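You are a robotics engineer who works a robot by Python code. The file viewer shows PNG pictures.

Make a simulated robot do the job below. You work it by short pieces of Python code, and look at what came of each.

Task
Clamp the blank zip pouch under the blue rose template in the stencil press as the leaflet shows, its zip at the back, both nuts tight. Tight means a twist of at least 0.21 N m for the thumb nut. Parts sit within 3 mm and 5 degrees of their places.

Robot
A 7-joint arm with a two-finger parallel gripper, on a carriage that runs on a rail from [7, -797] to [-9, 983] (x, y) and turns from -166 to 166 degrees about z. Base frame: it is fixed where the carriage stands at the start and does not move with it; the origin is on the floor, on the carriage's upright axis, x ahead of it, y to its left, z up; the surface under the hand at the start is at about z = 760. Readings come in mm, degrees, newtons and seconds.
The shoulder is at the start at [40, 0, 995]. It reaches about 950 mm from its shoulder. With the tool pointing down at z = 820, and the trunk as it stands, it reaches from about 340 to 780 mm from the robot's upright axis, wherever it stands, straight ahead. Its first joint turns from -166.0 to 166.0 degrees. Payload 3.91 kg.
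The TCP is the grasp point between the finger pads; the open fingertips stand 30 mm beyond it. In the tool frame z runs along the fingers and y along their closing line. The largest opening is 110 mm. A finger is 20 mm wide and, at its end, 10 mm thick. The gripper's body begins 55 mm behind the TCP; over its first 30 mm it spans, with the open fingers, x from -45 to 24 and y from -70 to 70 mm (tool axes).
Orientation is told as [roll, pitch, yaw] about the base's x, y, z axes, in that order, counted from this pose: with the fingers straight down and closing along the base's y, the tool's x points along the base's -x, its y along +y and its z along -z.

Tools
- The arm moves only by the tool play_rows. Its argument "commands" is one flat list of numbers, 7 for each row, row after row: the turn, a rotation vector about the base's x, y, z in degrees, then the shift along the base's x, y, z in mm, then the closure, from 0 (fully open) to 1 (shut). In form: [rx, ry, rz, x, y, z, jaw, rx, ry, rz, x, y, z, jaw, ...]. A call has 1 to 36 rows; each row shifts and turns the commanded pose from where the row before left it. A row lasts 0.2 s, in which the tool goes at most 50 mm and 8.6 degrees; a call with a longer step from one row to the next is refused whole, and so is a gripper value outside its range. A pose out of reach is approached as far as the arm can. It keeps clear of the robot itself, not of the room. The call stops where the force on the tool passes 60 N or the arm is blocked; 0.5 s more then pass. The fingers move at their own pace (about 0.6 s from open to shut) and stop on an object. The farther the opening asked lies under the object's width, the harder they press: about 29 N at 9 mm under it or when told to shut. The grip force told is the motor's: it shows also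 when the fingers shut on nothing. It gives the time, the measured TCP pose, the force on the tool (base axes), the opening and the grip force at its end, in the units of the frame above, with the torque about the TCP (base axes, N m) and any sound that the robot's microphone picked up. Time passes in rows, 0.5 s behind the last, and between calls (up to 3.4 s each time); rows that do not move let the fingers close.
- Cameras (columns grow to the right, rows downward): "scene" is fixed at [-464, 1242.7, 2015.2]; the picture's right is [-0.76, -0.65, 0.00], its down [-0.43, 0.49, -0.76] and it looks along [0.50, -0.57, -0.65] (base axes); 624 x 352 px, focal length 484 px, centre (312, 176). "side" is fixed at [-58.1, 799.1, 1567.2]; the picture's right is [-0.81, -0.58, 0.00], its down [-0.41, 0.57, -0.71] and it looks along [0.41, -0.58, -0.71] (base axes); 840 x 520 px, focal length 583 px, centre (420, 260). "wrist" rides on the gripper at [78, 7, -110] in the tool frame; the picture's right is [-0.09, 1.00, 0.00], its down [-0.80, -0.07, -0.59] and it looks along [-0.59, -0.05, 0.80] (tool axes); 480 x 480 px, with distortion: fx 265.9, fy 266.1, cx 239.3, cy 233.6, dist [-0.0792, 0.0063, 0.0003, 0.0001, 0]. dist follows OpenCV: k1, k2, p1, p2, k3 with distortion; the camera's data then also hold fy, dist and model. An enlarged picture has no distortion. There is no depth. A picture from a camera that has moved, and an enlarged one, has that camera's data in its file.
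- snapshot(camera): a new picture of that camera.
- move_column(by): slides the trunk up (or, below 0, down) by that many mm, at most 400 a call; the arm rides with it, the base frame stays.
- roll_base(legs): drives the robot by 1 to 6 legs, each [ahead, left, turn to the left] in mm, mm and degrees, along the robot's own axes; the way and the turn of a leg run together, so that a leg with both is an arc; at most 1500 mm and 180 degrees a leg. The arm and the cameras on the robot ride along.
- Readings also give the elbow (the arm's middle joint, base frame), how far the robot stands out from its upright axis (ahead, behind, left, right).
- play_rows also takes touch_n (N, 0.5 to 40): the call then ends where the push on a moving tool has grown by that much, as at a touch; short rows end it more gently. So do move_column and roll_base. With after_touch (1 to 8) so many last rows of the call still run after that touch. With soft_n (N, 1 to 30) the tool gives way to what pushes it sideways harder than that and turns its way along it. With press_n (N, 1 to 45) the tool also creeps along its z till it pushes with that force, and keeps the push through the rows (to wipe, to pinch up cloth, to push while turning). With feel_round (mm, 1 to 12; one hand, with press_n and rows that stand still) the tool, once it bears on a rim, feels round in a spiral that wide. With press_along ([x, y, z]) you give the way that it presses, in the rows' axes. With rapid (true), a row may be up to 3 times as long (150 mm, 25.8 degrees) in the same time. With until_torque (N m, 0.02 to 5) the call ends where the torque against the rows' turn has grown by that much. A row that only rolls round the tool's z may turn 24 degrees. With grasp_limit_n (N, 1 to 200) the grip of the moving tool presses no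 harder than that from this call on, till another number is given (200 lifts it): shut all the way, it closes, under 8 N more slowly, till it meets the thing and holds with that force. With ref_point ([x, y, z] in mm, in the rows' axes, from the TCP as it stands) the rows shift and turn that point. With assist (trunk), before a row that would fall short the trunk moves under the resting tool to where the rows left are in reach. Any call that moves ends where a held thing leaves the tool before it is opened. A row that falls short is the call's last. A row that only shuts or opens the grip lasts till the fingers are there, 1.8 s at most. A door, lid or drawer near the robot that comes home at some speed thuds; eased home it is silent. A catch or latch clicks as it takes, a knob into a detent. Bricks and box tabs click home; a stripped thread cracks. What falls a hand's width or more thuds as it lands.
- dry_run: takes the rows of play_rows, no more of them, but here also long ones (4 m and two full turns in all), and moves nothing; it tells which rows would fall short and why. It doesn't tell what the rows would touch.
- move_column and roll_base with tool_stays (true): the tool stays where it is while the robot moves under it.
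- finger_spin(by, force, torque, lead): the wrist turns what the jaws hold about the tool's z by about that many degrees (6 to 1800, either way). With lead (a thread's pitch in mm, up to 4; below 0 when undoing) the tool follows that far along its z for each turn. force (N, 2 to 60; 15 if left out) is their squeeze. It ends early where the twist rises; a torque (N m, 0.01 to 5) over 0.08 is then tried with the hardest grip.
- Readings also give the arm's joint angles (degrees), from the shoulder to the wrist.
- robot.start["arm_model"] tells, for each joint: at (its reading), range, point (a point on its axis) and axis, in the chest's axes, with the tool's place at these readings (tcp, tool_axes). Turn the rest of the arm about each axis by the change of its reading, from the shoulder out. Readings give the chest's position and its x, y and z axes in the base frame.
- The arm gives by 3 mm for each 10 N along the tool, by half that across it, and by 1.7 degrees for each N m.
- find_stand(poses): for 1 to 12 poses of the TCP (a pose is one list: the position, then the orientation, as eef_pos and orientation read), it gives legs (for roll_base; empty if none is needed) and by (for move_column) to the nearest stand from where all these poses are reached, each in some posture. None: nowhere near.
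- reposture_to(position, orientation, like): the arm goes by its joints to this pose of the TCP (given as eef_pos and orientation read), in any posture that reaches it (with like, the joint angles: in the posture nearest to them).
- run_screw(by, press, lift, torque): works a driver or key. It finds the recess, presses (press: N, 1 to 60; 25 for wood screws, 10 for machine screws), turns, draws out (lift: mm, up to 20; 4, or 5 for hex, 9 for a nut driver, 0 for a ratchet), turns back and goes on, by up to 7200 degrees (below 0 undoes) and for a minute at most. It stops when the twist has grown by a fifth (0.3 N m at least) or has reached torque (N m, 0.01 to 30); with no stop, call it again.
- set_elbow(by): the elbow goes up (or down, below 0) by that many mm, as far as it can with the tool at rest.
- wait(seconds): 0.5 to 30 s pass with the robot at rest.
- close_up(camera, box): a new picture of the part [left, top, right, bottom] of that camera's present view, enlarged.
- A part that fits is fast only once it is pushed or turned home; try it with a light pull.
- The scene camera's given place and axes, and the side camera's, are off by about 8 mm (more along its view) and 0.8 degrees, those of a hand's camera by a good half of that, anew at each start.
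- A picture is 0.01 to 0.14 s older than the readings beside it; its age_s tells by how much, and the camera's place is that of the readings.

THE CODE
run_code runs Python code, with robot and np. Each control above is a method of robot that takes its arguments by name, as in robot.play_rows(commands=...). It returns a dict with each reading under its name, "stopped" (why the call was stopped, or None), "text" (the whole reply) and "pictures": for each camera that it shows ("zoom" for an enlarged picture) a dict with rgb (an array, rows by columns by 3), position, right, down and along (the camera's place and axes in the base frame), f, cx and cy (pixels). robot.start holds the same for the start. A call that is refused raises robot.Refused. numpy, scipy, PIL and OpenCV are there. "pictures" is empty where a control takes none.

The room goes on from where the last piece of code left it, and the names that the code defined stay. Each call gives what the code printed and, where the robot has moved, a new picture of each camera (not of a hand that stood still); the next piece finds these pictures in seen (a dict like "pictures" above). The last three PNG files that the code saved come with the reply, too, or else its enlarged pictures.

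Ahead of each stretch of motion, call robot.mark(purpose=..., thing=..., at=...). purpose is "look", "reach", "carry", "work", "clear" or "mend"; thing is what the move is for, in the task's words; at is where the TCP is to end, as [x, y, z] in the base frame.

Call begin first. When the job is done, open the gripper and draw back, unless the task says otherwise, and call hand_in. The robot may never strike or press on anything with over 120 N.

Request:
begin()

```text
The code runs in /workdir/runs/start0.
clock: 0.0
eef_pos: [485.5, 73.7, 1082.8]
orientation: [0.0, 0.1, 0.1]
ft_force: [0.3, -0.1, 0.7]
moment: [0.0, 0.0, 0.03]
finger_gap: 109.8
finger_force: 0.0
joint angles: [-14.7, 9.2, -6.3, 99.0, 1.1, 71.8, 8.2]
elbow: [137.1, 19.4, 1365.3]
trunk travel left (down, up): [-440.0, 150.0]
robot x, y, heading: [3.3, 3.3, -0.2]
stands out: [531.0, 209.0, 1194.0, 1008.0]
chest position: [-0.2, -0.7, 995.3]
chest axes: [[1.0, 0.0, 0.0], [0.0, 1.0, 0.0], [0.0, 0.0, 1.0]]
at 0 s; pictures: scene, wrist, side
```

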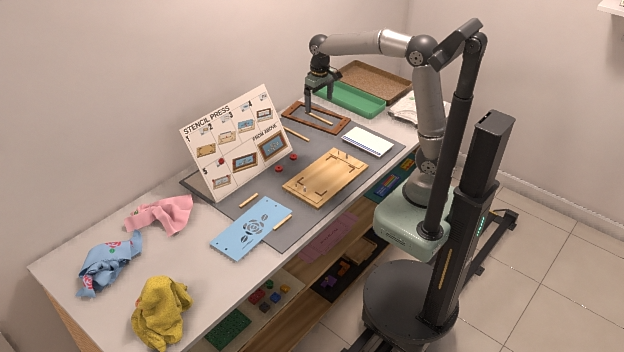

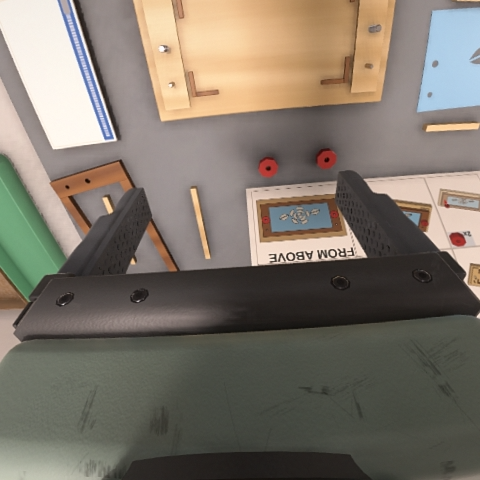

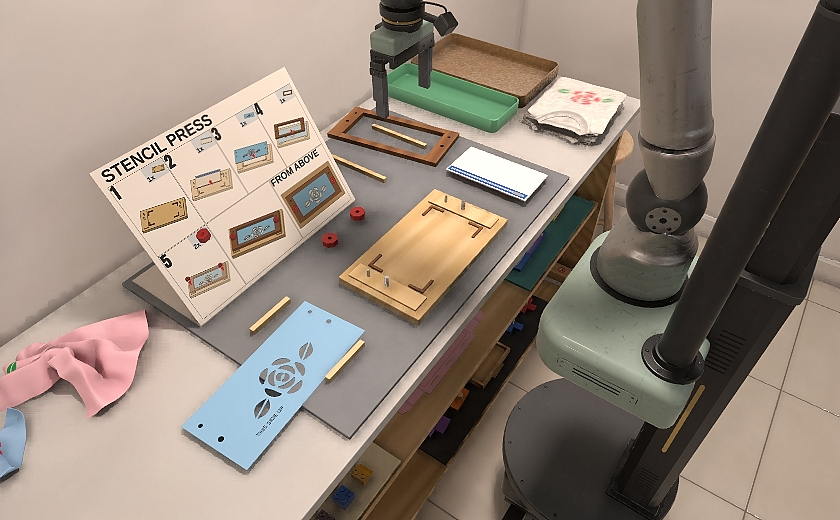

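```python
from PIL import Image
import cv2
print(robot.start.keys())
print(robot.start['arm_model'])
def save(p,name):
    Image.fromarray(p['rgb'] if isinstance(p,dict) else p).save(name)
def cu(cam,box,name=None):
    r=robot.close_up(camera=cam,box=box)
    p=r['pictures']['zoom']
    if name: save(p,name)
    return p
p=cu('side',[80,60,360,330],'a.png')
print({k:v for k,v in p.items() if k!='rgb'},p['rgb'].shape)
p=cu('side',[120,130,240,250],'b.png')
p=cu('side',[210,80,330,200],'c.png')
```

```text
dict_keys(['stopped', 'text', 'clock', 'eef_pos', 'orientation', 'ft_force', 'moment', 'finger_gap', 'finger_force', 'joint angles', 'elbow', 'trunk travel left (down, up)', 'robot x, y, heading', 'stands out', 'chest position', 'chest axes', 'pictures', 'arm_model'])
{'at': [-14.75, 9.19, -6.27, 99.05, 1.1, 71.84, 8.24], 'range': [[-164.0, 164.0], [-84.0, 118.0], [-147.0, 147.0], [2.0, 147.0], [-164.0, 164.0], [-115.0, 115.0], [-172.0, 172.0]], 'point': [[40.0, 0.0, -160.0], [40.0, 0.0, 0.0], [57.6, 4.6, 112.5], [135.6, 20.9, 369.1], [255.5, 38.9, 369.1], [485.7, 72.2, 292.7], [485.7, 72.3, 222.7]], 'axis': [[0.0, 0.0, -1.0], [-0.2545, 0.9671, 0.0], [0.1545, 0.0407, 0.9872], [-0.1487, 0.9887, -0.0175], [0.9403, 0.1359, -0.3121], [-0.1428, 0.9897, 0.0007], [-0.0005, 0.0007, -1.0]], 'slides': [False, False, False, False, False, False, False], 'tcp': [485.6, 72.3, 87.7], 'tool_axes': [[-1.0, 0.0004, 0.0005], [0.0004, 1.0, 0.0007], [-0.0005, 0.0007, -1.0]]}
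{'position': array([ -58.1,  799.1, 1567.2]), 'right': array([-0.8137, -0.5813,  0.    ]), 'down': array([-0.41  ,  0.574 , -0.7088]), 'along': array([ 0.412 , -0.5768, -0.7054]), 'f': 1123.1, 'cx': 805.2, 'cy': 385.2, 'age_s': 0.077} (520, 840, 3)
at 0 s; pictures: a.png, b.png, c.png
```

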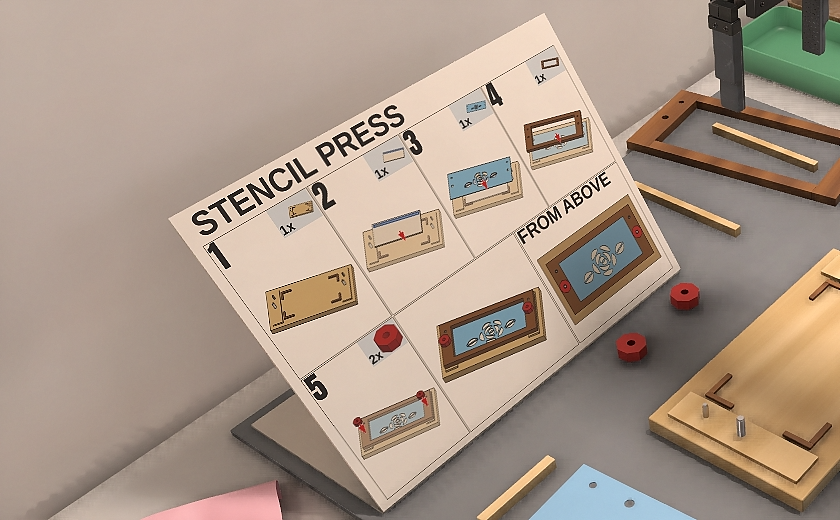

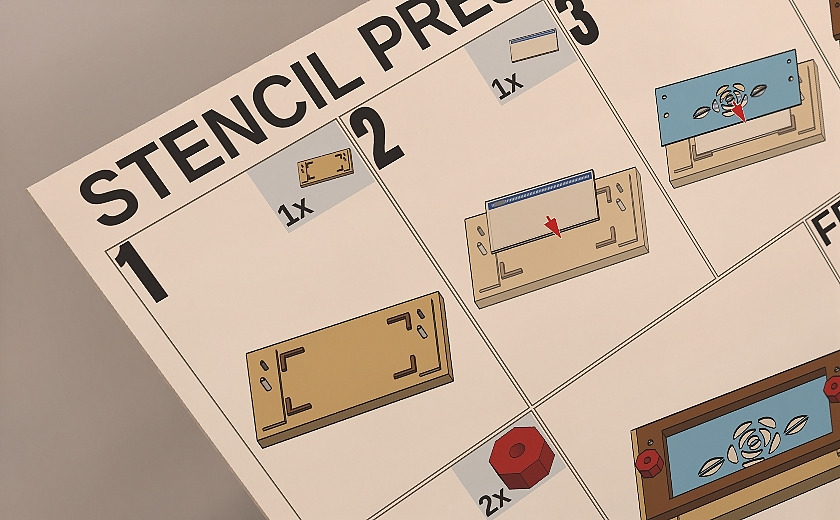

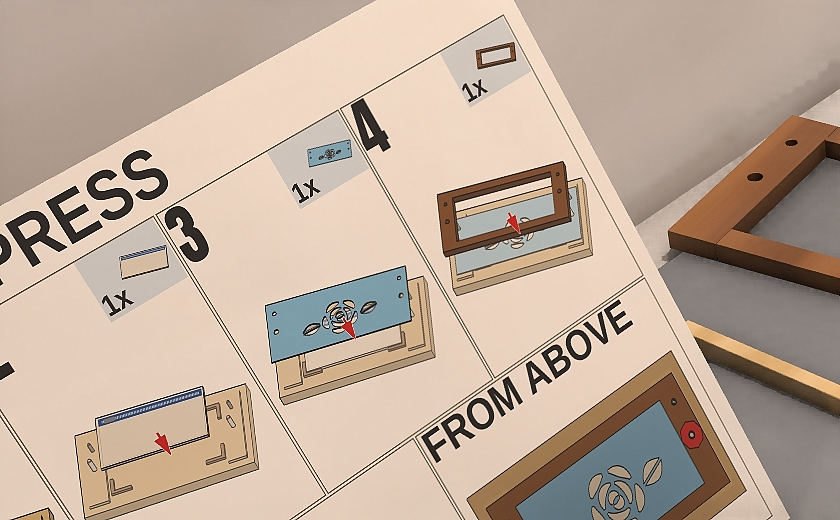

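```python
p=cu('side',[325,175,525,335],'a.png')
p=cu('side',[170,285,380,485],'b.png')
p=cu('side',[315,95,565,215],'c.png')
```

```text
at 0 s; pictures: a.png, b.png, c.png
```

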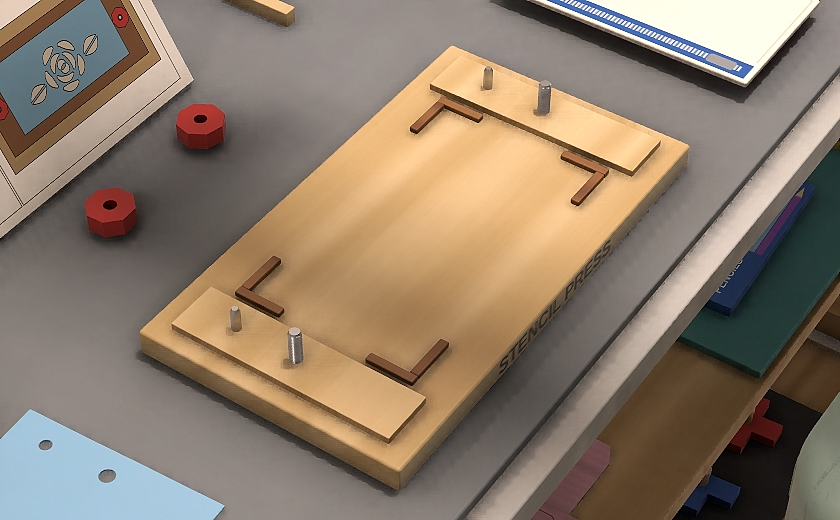

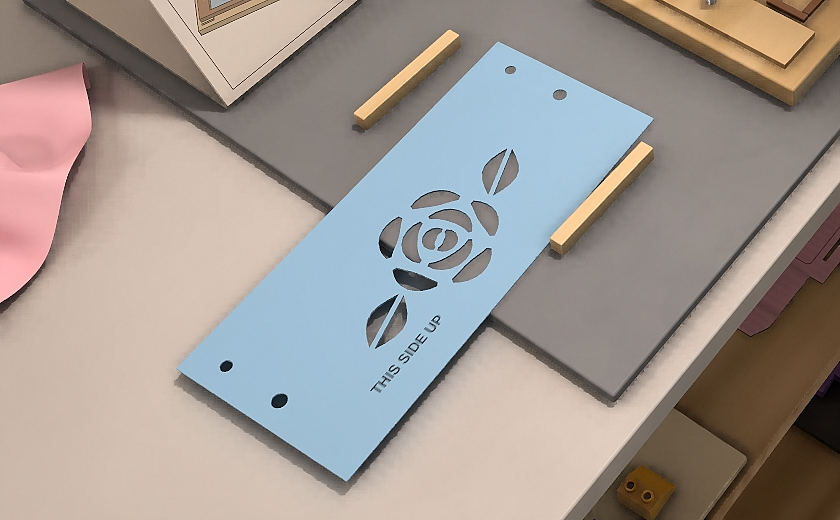

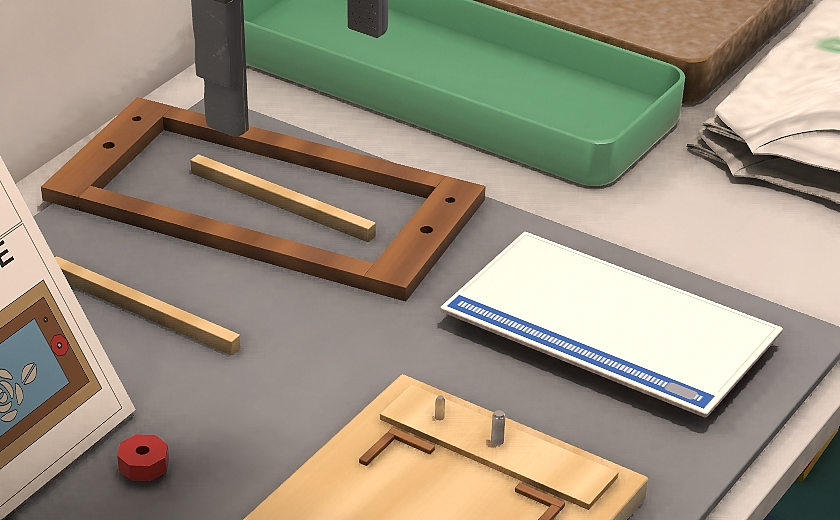

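```python
p=cu('side',[215,150,365,280],'a.png')
p=cu('wrist',[240,160,360,280],'b.png')
p=cu('wrist',[0,0,240,240],'c.png')
```

```text
at 0 s; pictures: a.png, b.png, c.png
```

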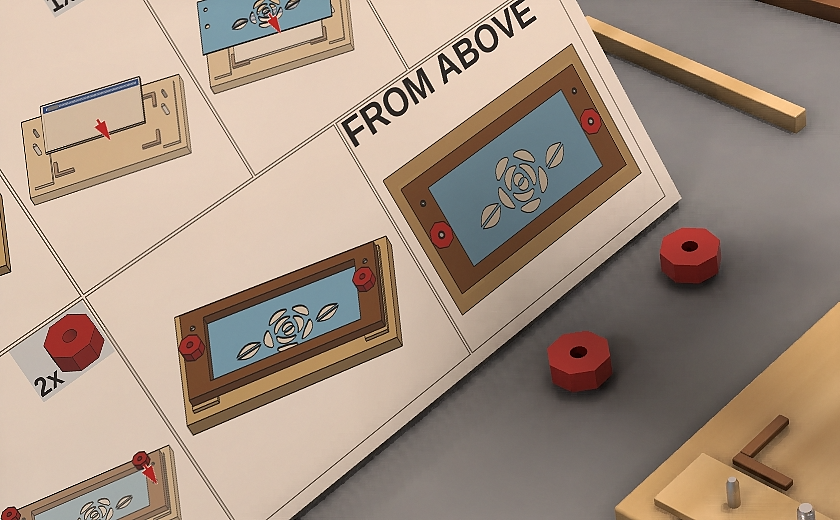

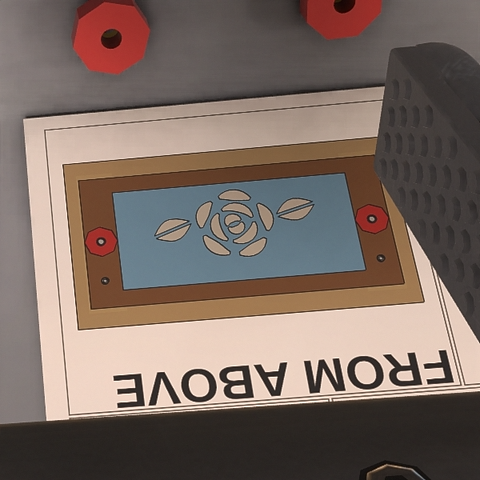

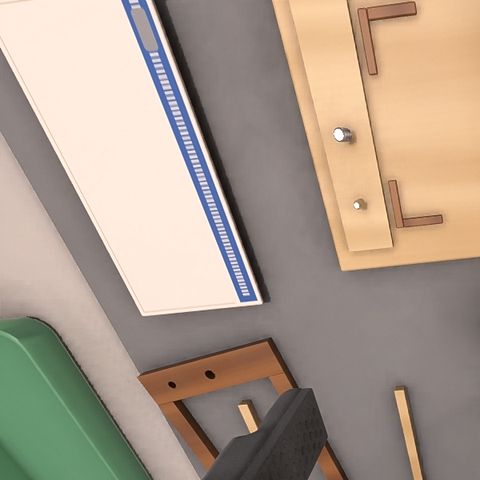

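```python
S=robot.start['pictures']
for k,p in S.items(): print(k,{a:b for a,b in p.items() if a!='rgb'})
def axes(p):
    R=np.array([p['right'],p['down'],p['along']],float)
    u,s,vt=np.linalg.svd(R); return u@vt
def proj(p,X):
    X=np.asarray(X,float); R=axes(p)
    c=(X-np.array(p['position']))@R.T
    x=c[...,0]/c[...,2]; y=c[...,1]/c[...,2]
    if 'dist' in p and p['dist'] is not None:
        k1,k2,p1,p2,k3=p['dist']; r2=x*x+y*y
        d=1+k1*r2+k2*r2**2+k3*r2**3
        x,y=x*d+2*p1*x*y+p2*(r2+2*x*x), y*d+p1*(r2+2*y*y)+2*p2*x*y
    return np.stack([p['f']*x+p['cx'],p.get('fy',p['f'])*y+p['cy']],-1)
def ray(p,uv):
    uv=np.asarray(uv,float)
    if 'dist' in p and p['dist'] is not None:
        K=np.array([[p['f'],0,p['cx']],[0,p.get('fy',p['f']),p['cy']],[0,0,1]])
        xy=cv2.undistortPointsIter(uv.reshape(-1,1,2),K,np.array(p['dist']),None,None,(3,50,1e-9)).reshape(uv.shape)
    else:
        xy=(uv-[p['cx'],p['cy']])/[p['f'],p.get('fy',p['f'])]
    d=np.concatenate([xy,np.ones(xy.shape[:-1]+(1,))],-1)@axes(p)
    return d/np.linalg.norm(d,axis=-1,keepdims=True)
def onz(p,uv,z):
    d=ray(p,uv); o=np.array(p['position'],float)
    t=(z-o[2])/d[...,2]
    return o+d*np.asarray(t)[...,None]
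def tri(obs):
    A=np.zeros((3,3));b=np.zeros(3)
    for p,uv in obs:
        d=ray(p,uv);M=np.eye(3)-np.outer(d,d);A+=M;b+=M@np.array(p['position'])
    X=np.linalg.solve(A,b)
    res=[np.linalg.norm(np.cross(X-np.array(p['position']),ray(p,uv))) for p,uv in obs]
    return X,np.round(res,1)
def ortho(p,z,x0,x1,y0,y1,s=1.0,grid=50):
    # picture: up=+x, left=+y
    xs=np.arange(x1,x0,-1/s); ys=np.arange(y1,y0,-1/s)
    XX,YY=np.meshgrid(xs,ys,indexing='ij')
    uv=proj(p,np.stack([XX,YY,np.full_like(XX,z)],-1)).astype(np.float32)
    im=cv2.remap(np.ascontiguousarray(p['rgb']),uv[...,0],uv[...,1],cv2.INTER_CUBIC)
    if grid:
        ov=im.copy()
        for x in np.arange(np.ceil(x0/grid)*grid,x1,grid):
            r=int(round((x1-x)*s)); cv2.line(ov,(0,r),(im.shape[1],r),(0,255,0),1); cv2.putText(im,'%d'%x,(0,r-2),0,0.4,(255,255,0),1);cv2.putText(ov,'%d'%x,(0,r-2),0,0.4,(255,255,0),1)
        for y in np.arange(np.ceil(y0/grid)*grid,y1,grid):
            c=int(round((y1-y)*s)); cv2.line(ov,(c,0),(c,im.shape[0]),(0,255,0),1); cv2.putText(im,'%d'%y,(c+2,12),0,0.4,(255,255,0),1);cv2.putText(ov,'%d'%y,(c+2,12),0,0.4,(255,255,0),1)
        im=cv2.addWeighted(im,0.75,ov,0.25,0)
    return im
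np.set_printoptions(precision=2,suppress=True,linewidth=150)
save(ortho(S['side'],760,200,850,-500,700,1.0),'a.png')
save(ortho(S['wrist'],760,200,850,-500,700,1.0),'b.png')
sc=cu('scene',[170,70,430,280])
save(ortho(sc,760,200,850,-500,700,1.0),'c.png')
```

```text
scene {'position': array([-464. , 1242.7, 2015.2]), 'right': array([-0.7572, -0.6532,  0.    ]), 'down': array([-0.4253,  0.493 , -0.7589]), 'along': array([ 0.4957, -0.5747, -0.6512]), 'f': 483.6, 'cx': 312.0, 'cy': 176.0, 'age_s': 0.082}
wrist {'position': array([ 409. ,   79.6, 1193.5]), 'right': array([8.760e-02, 9.962e-01, 1.000e-04]), 'down': array([ 0.801 , -0.0705,  0.5945]), 'along': array([ 0.5922, -0.052 , -0.804 ]), 'f': 265.9, 'cx': 239.3, 'cy': 233.6, 'fy': 266.1, 'dist': array([-0.0792,  0.0063,  0.0003,  0.0001,  0.    ]), 'model': 'radial', 'age_s': 0.087}
side {'position': array([ -58.1,  799.1, 1567.2]), 'right': array([-0.8137, -0.5813,  0.    ]), 'down': array([-0.41  ,  0.574 , -0.7088]), 'along': array([ 0.412 , -0.5768, -0.7054]), 'f': 583.2, 'cx': 420.0, 'cy': 260.0, 'age_s': 0.077}
at 0 s; pictures: a.png, b.png, c.png
```

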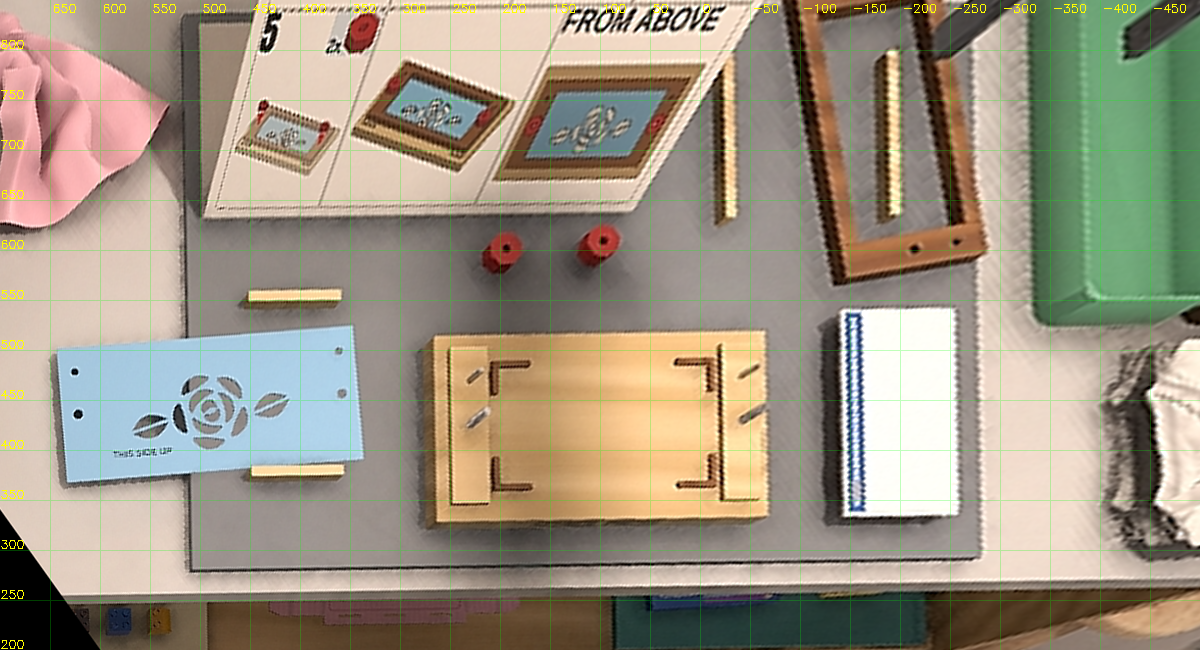

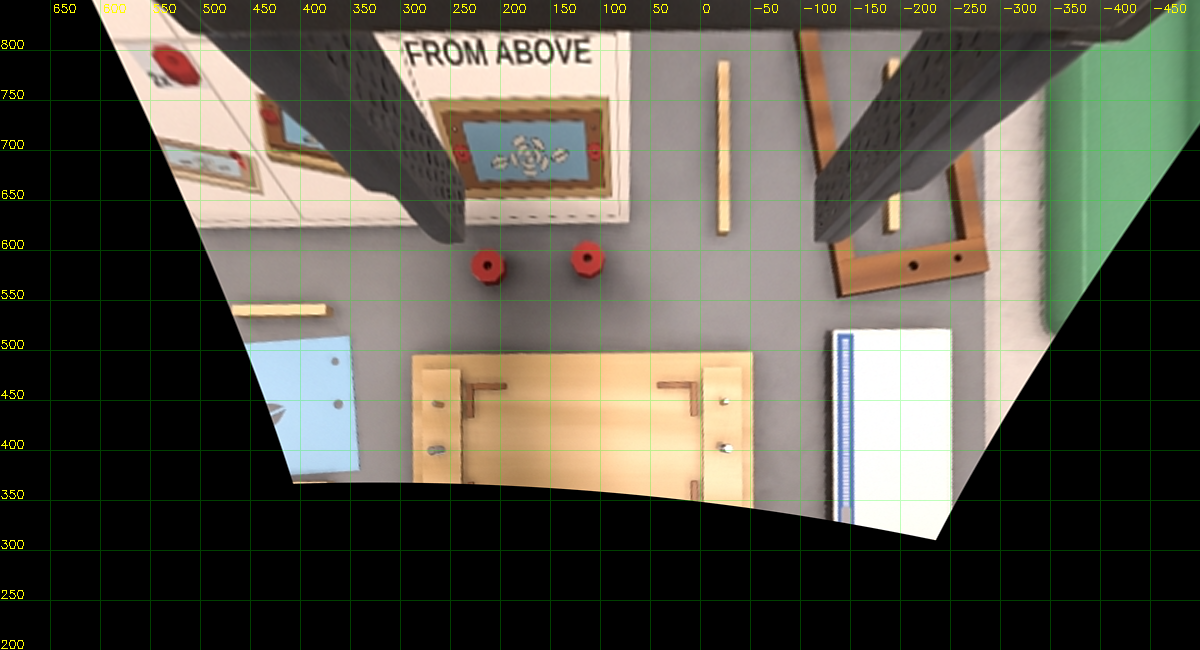

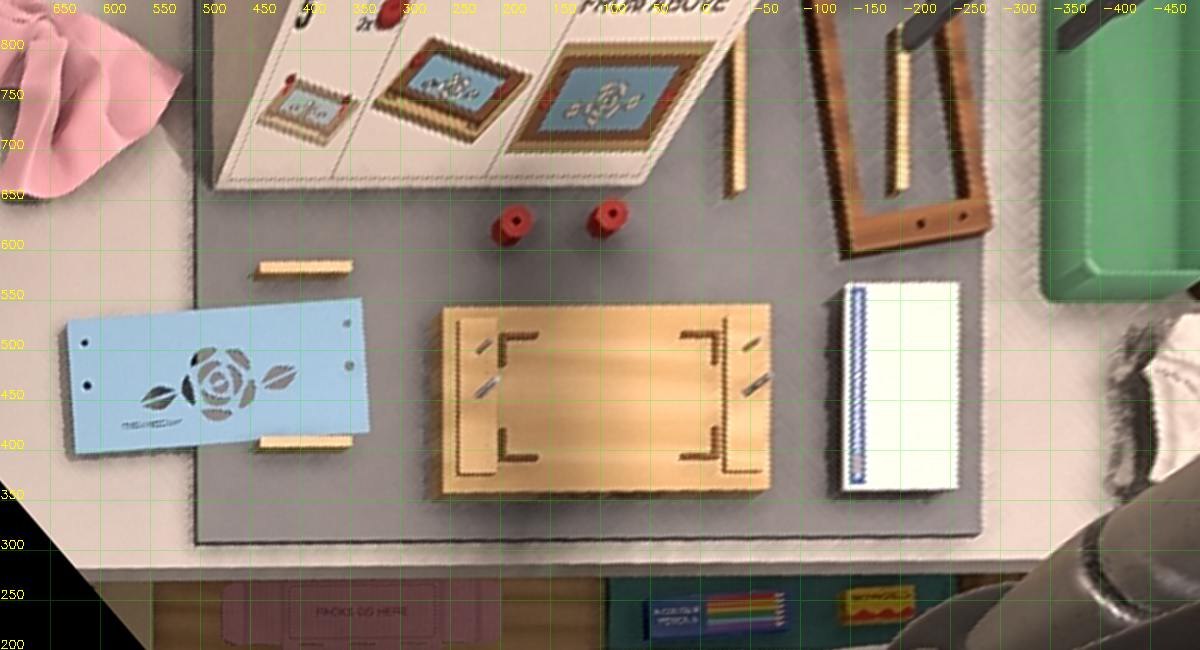

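```python
Z={}
Z['s_pouch']=cu('side',[430,130,570,217],'a.png')
Z['s_tR']=cu('side',[270,290,410,390],'b.png')
Z['s_tL']=cu('side',[170,385,310,480],'c.png')
```

```text
at 0 s; pictures: a.png, b.png, c.png
```

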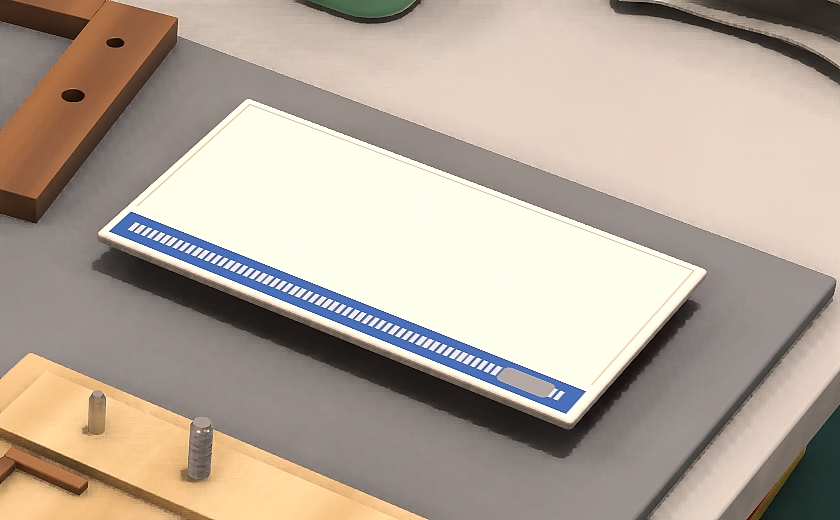

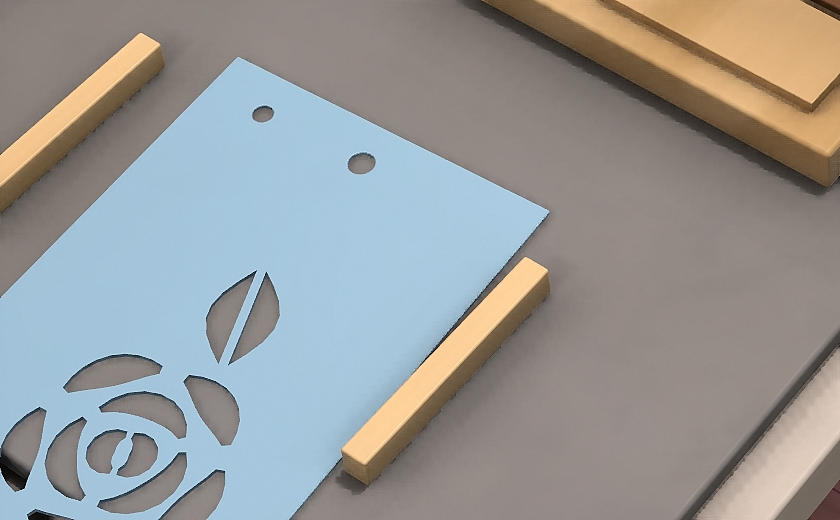

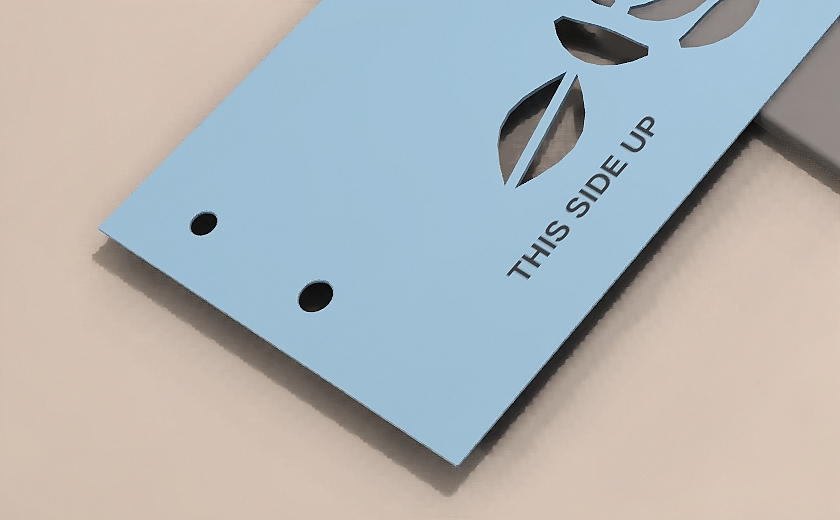

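```python
import time
def mosaic(cam,box,zoom=5,base=None):
    if base is None: base=robot.snapshot(camera=cam)['pictures'][cam]
    H,W=base['rgb'].shape[:2]
    tw,th=W/zoom,H/zoom
    l,t,r,b=box
    nx=max(1,int(np.ceil((r-l-tw)/(tw*0.88)))+1); ny=max(1,int(np.ceil((b-t-th)/(th*0.88)))+1)
    pad=40 if cam=='wrist' else 0
    M={'position':base['position'],'right':base['right'],'down':base['down'],'along':base['along'],'f':base['f']*zoom,'cx':(base['cx']-l+pad)*zoom,'cy':(base['cy']-t+pad)*zoom}
    w,h=int((r-l+2*pad)*zoom),int((b-t+2*pad)*zoom)
    acc=np.zeros((h,w,3),np.float32);wt=np.zeros((h,w),np.float32)
    KM=np.array([[M['f'],0,M['cx']],[0,M['f'],M['cy']],[0,0,1]])
    for x in np.linspace(l,max(l,r-tw),nx):
        for y in np.linspace(t,max(t,b-th),ny):
            p=cu(cam,[int(round(x)),int(round(y)),int(min(W,round(x+tw))),int(min(H,round(y+th)))])
            K=np.array([[p['f'],0,p['cx']-0.5],[0,p.get('fy',p['f']),p['cy']-0.5],[0,0,1]])
            Hm=KM@axes(M)@axes(p).T@np.linalg.inv(K)
            hh,ww=p['rgb'].shape[:2]
            wy=np.minimum(np.arange(hh),np.arange(hh)[::-1]).clip(0,30);wx=np.minimum(np.arange(ww),np.arange(ww)[::-1]).clip(0,30)
            m=np.outer(wy,wx).astype(np.float32)
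            mw=cv2.warpPerspective(m,Hm,(w,h))
            acc+=cv2.warpPerspective(p['rgb'].astype(np.float32),Hm,(w,h),borderMode=cv2.BORDER_REPLICATE)*mw[...,None]; wt+=mw
    M['rgb']=(acc/np.maximum(wt,1e-6)[...,None]).clip(0,255).astype(np.uint8)
    return M
p=cu('wrist',[0,0,96,96]);print({k:v for k,v in p.items() if k!='rgb'})
p=cu('wrist',[192,192,288,288]);print({k:v for k,v in p.items() if k!='rgb'})
t=time.time()
MS=mosaic('side',[100,80,660,520],5)
print(time.time()-t)
MC=mosaic('scene',[170,80,430,300],6)
MW=mosaic('wrist',[0,0,480,290],4)
print(time.time()-t)
print(MS['rgb'].shape,MC['rgb'].shape,MW['rgb'].shape)
save(MS,'a.png');save(MC,'b.png');save(MW,'c.png')
```

```text
{'position': array([ 409. ,   79.6, 1193.5]), 'right': array([0.09, 1.  , 0.  ]), 'down': array([ 0.8 , -0.07,  0.59]), 'along': array([ 0.59, -0.05, -0.8 ]), 'f': 992.8, 'cx': 1041.3, 'cy': 1017.6, 'age_s': 0.087}
{'position': array([ 409. ,   79.6, 1193.5]), 'right': array([0.09, 1.  , 0.  ]), 'down': array([ 0.8 , -0.07,  0.59]), 'along': array([ 0.59, -0.05, -0.8 ]), 'f': 1321.4, 'cx': 236.5, 'cy': 207.8, 'age_s': 0.087}
20.256781339645386
37.953357219696045
(2200, 2800, 3) (1320, 1560, 3) (1480, 2240, 3)
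at 0 s; pictures: b.png
```

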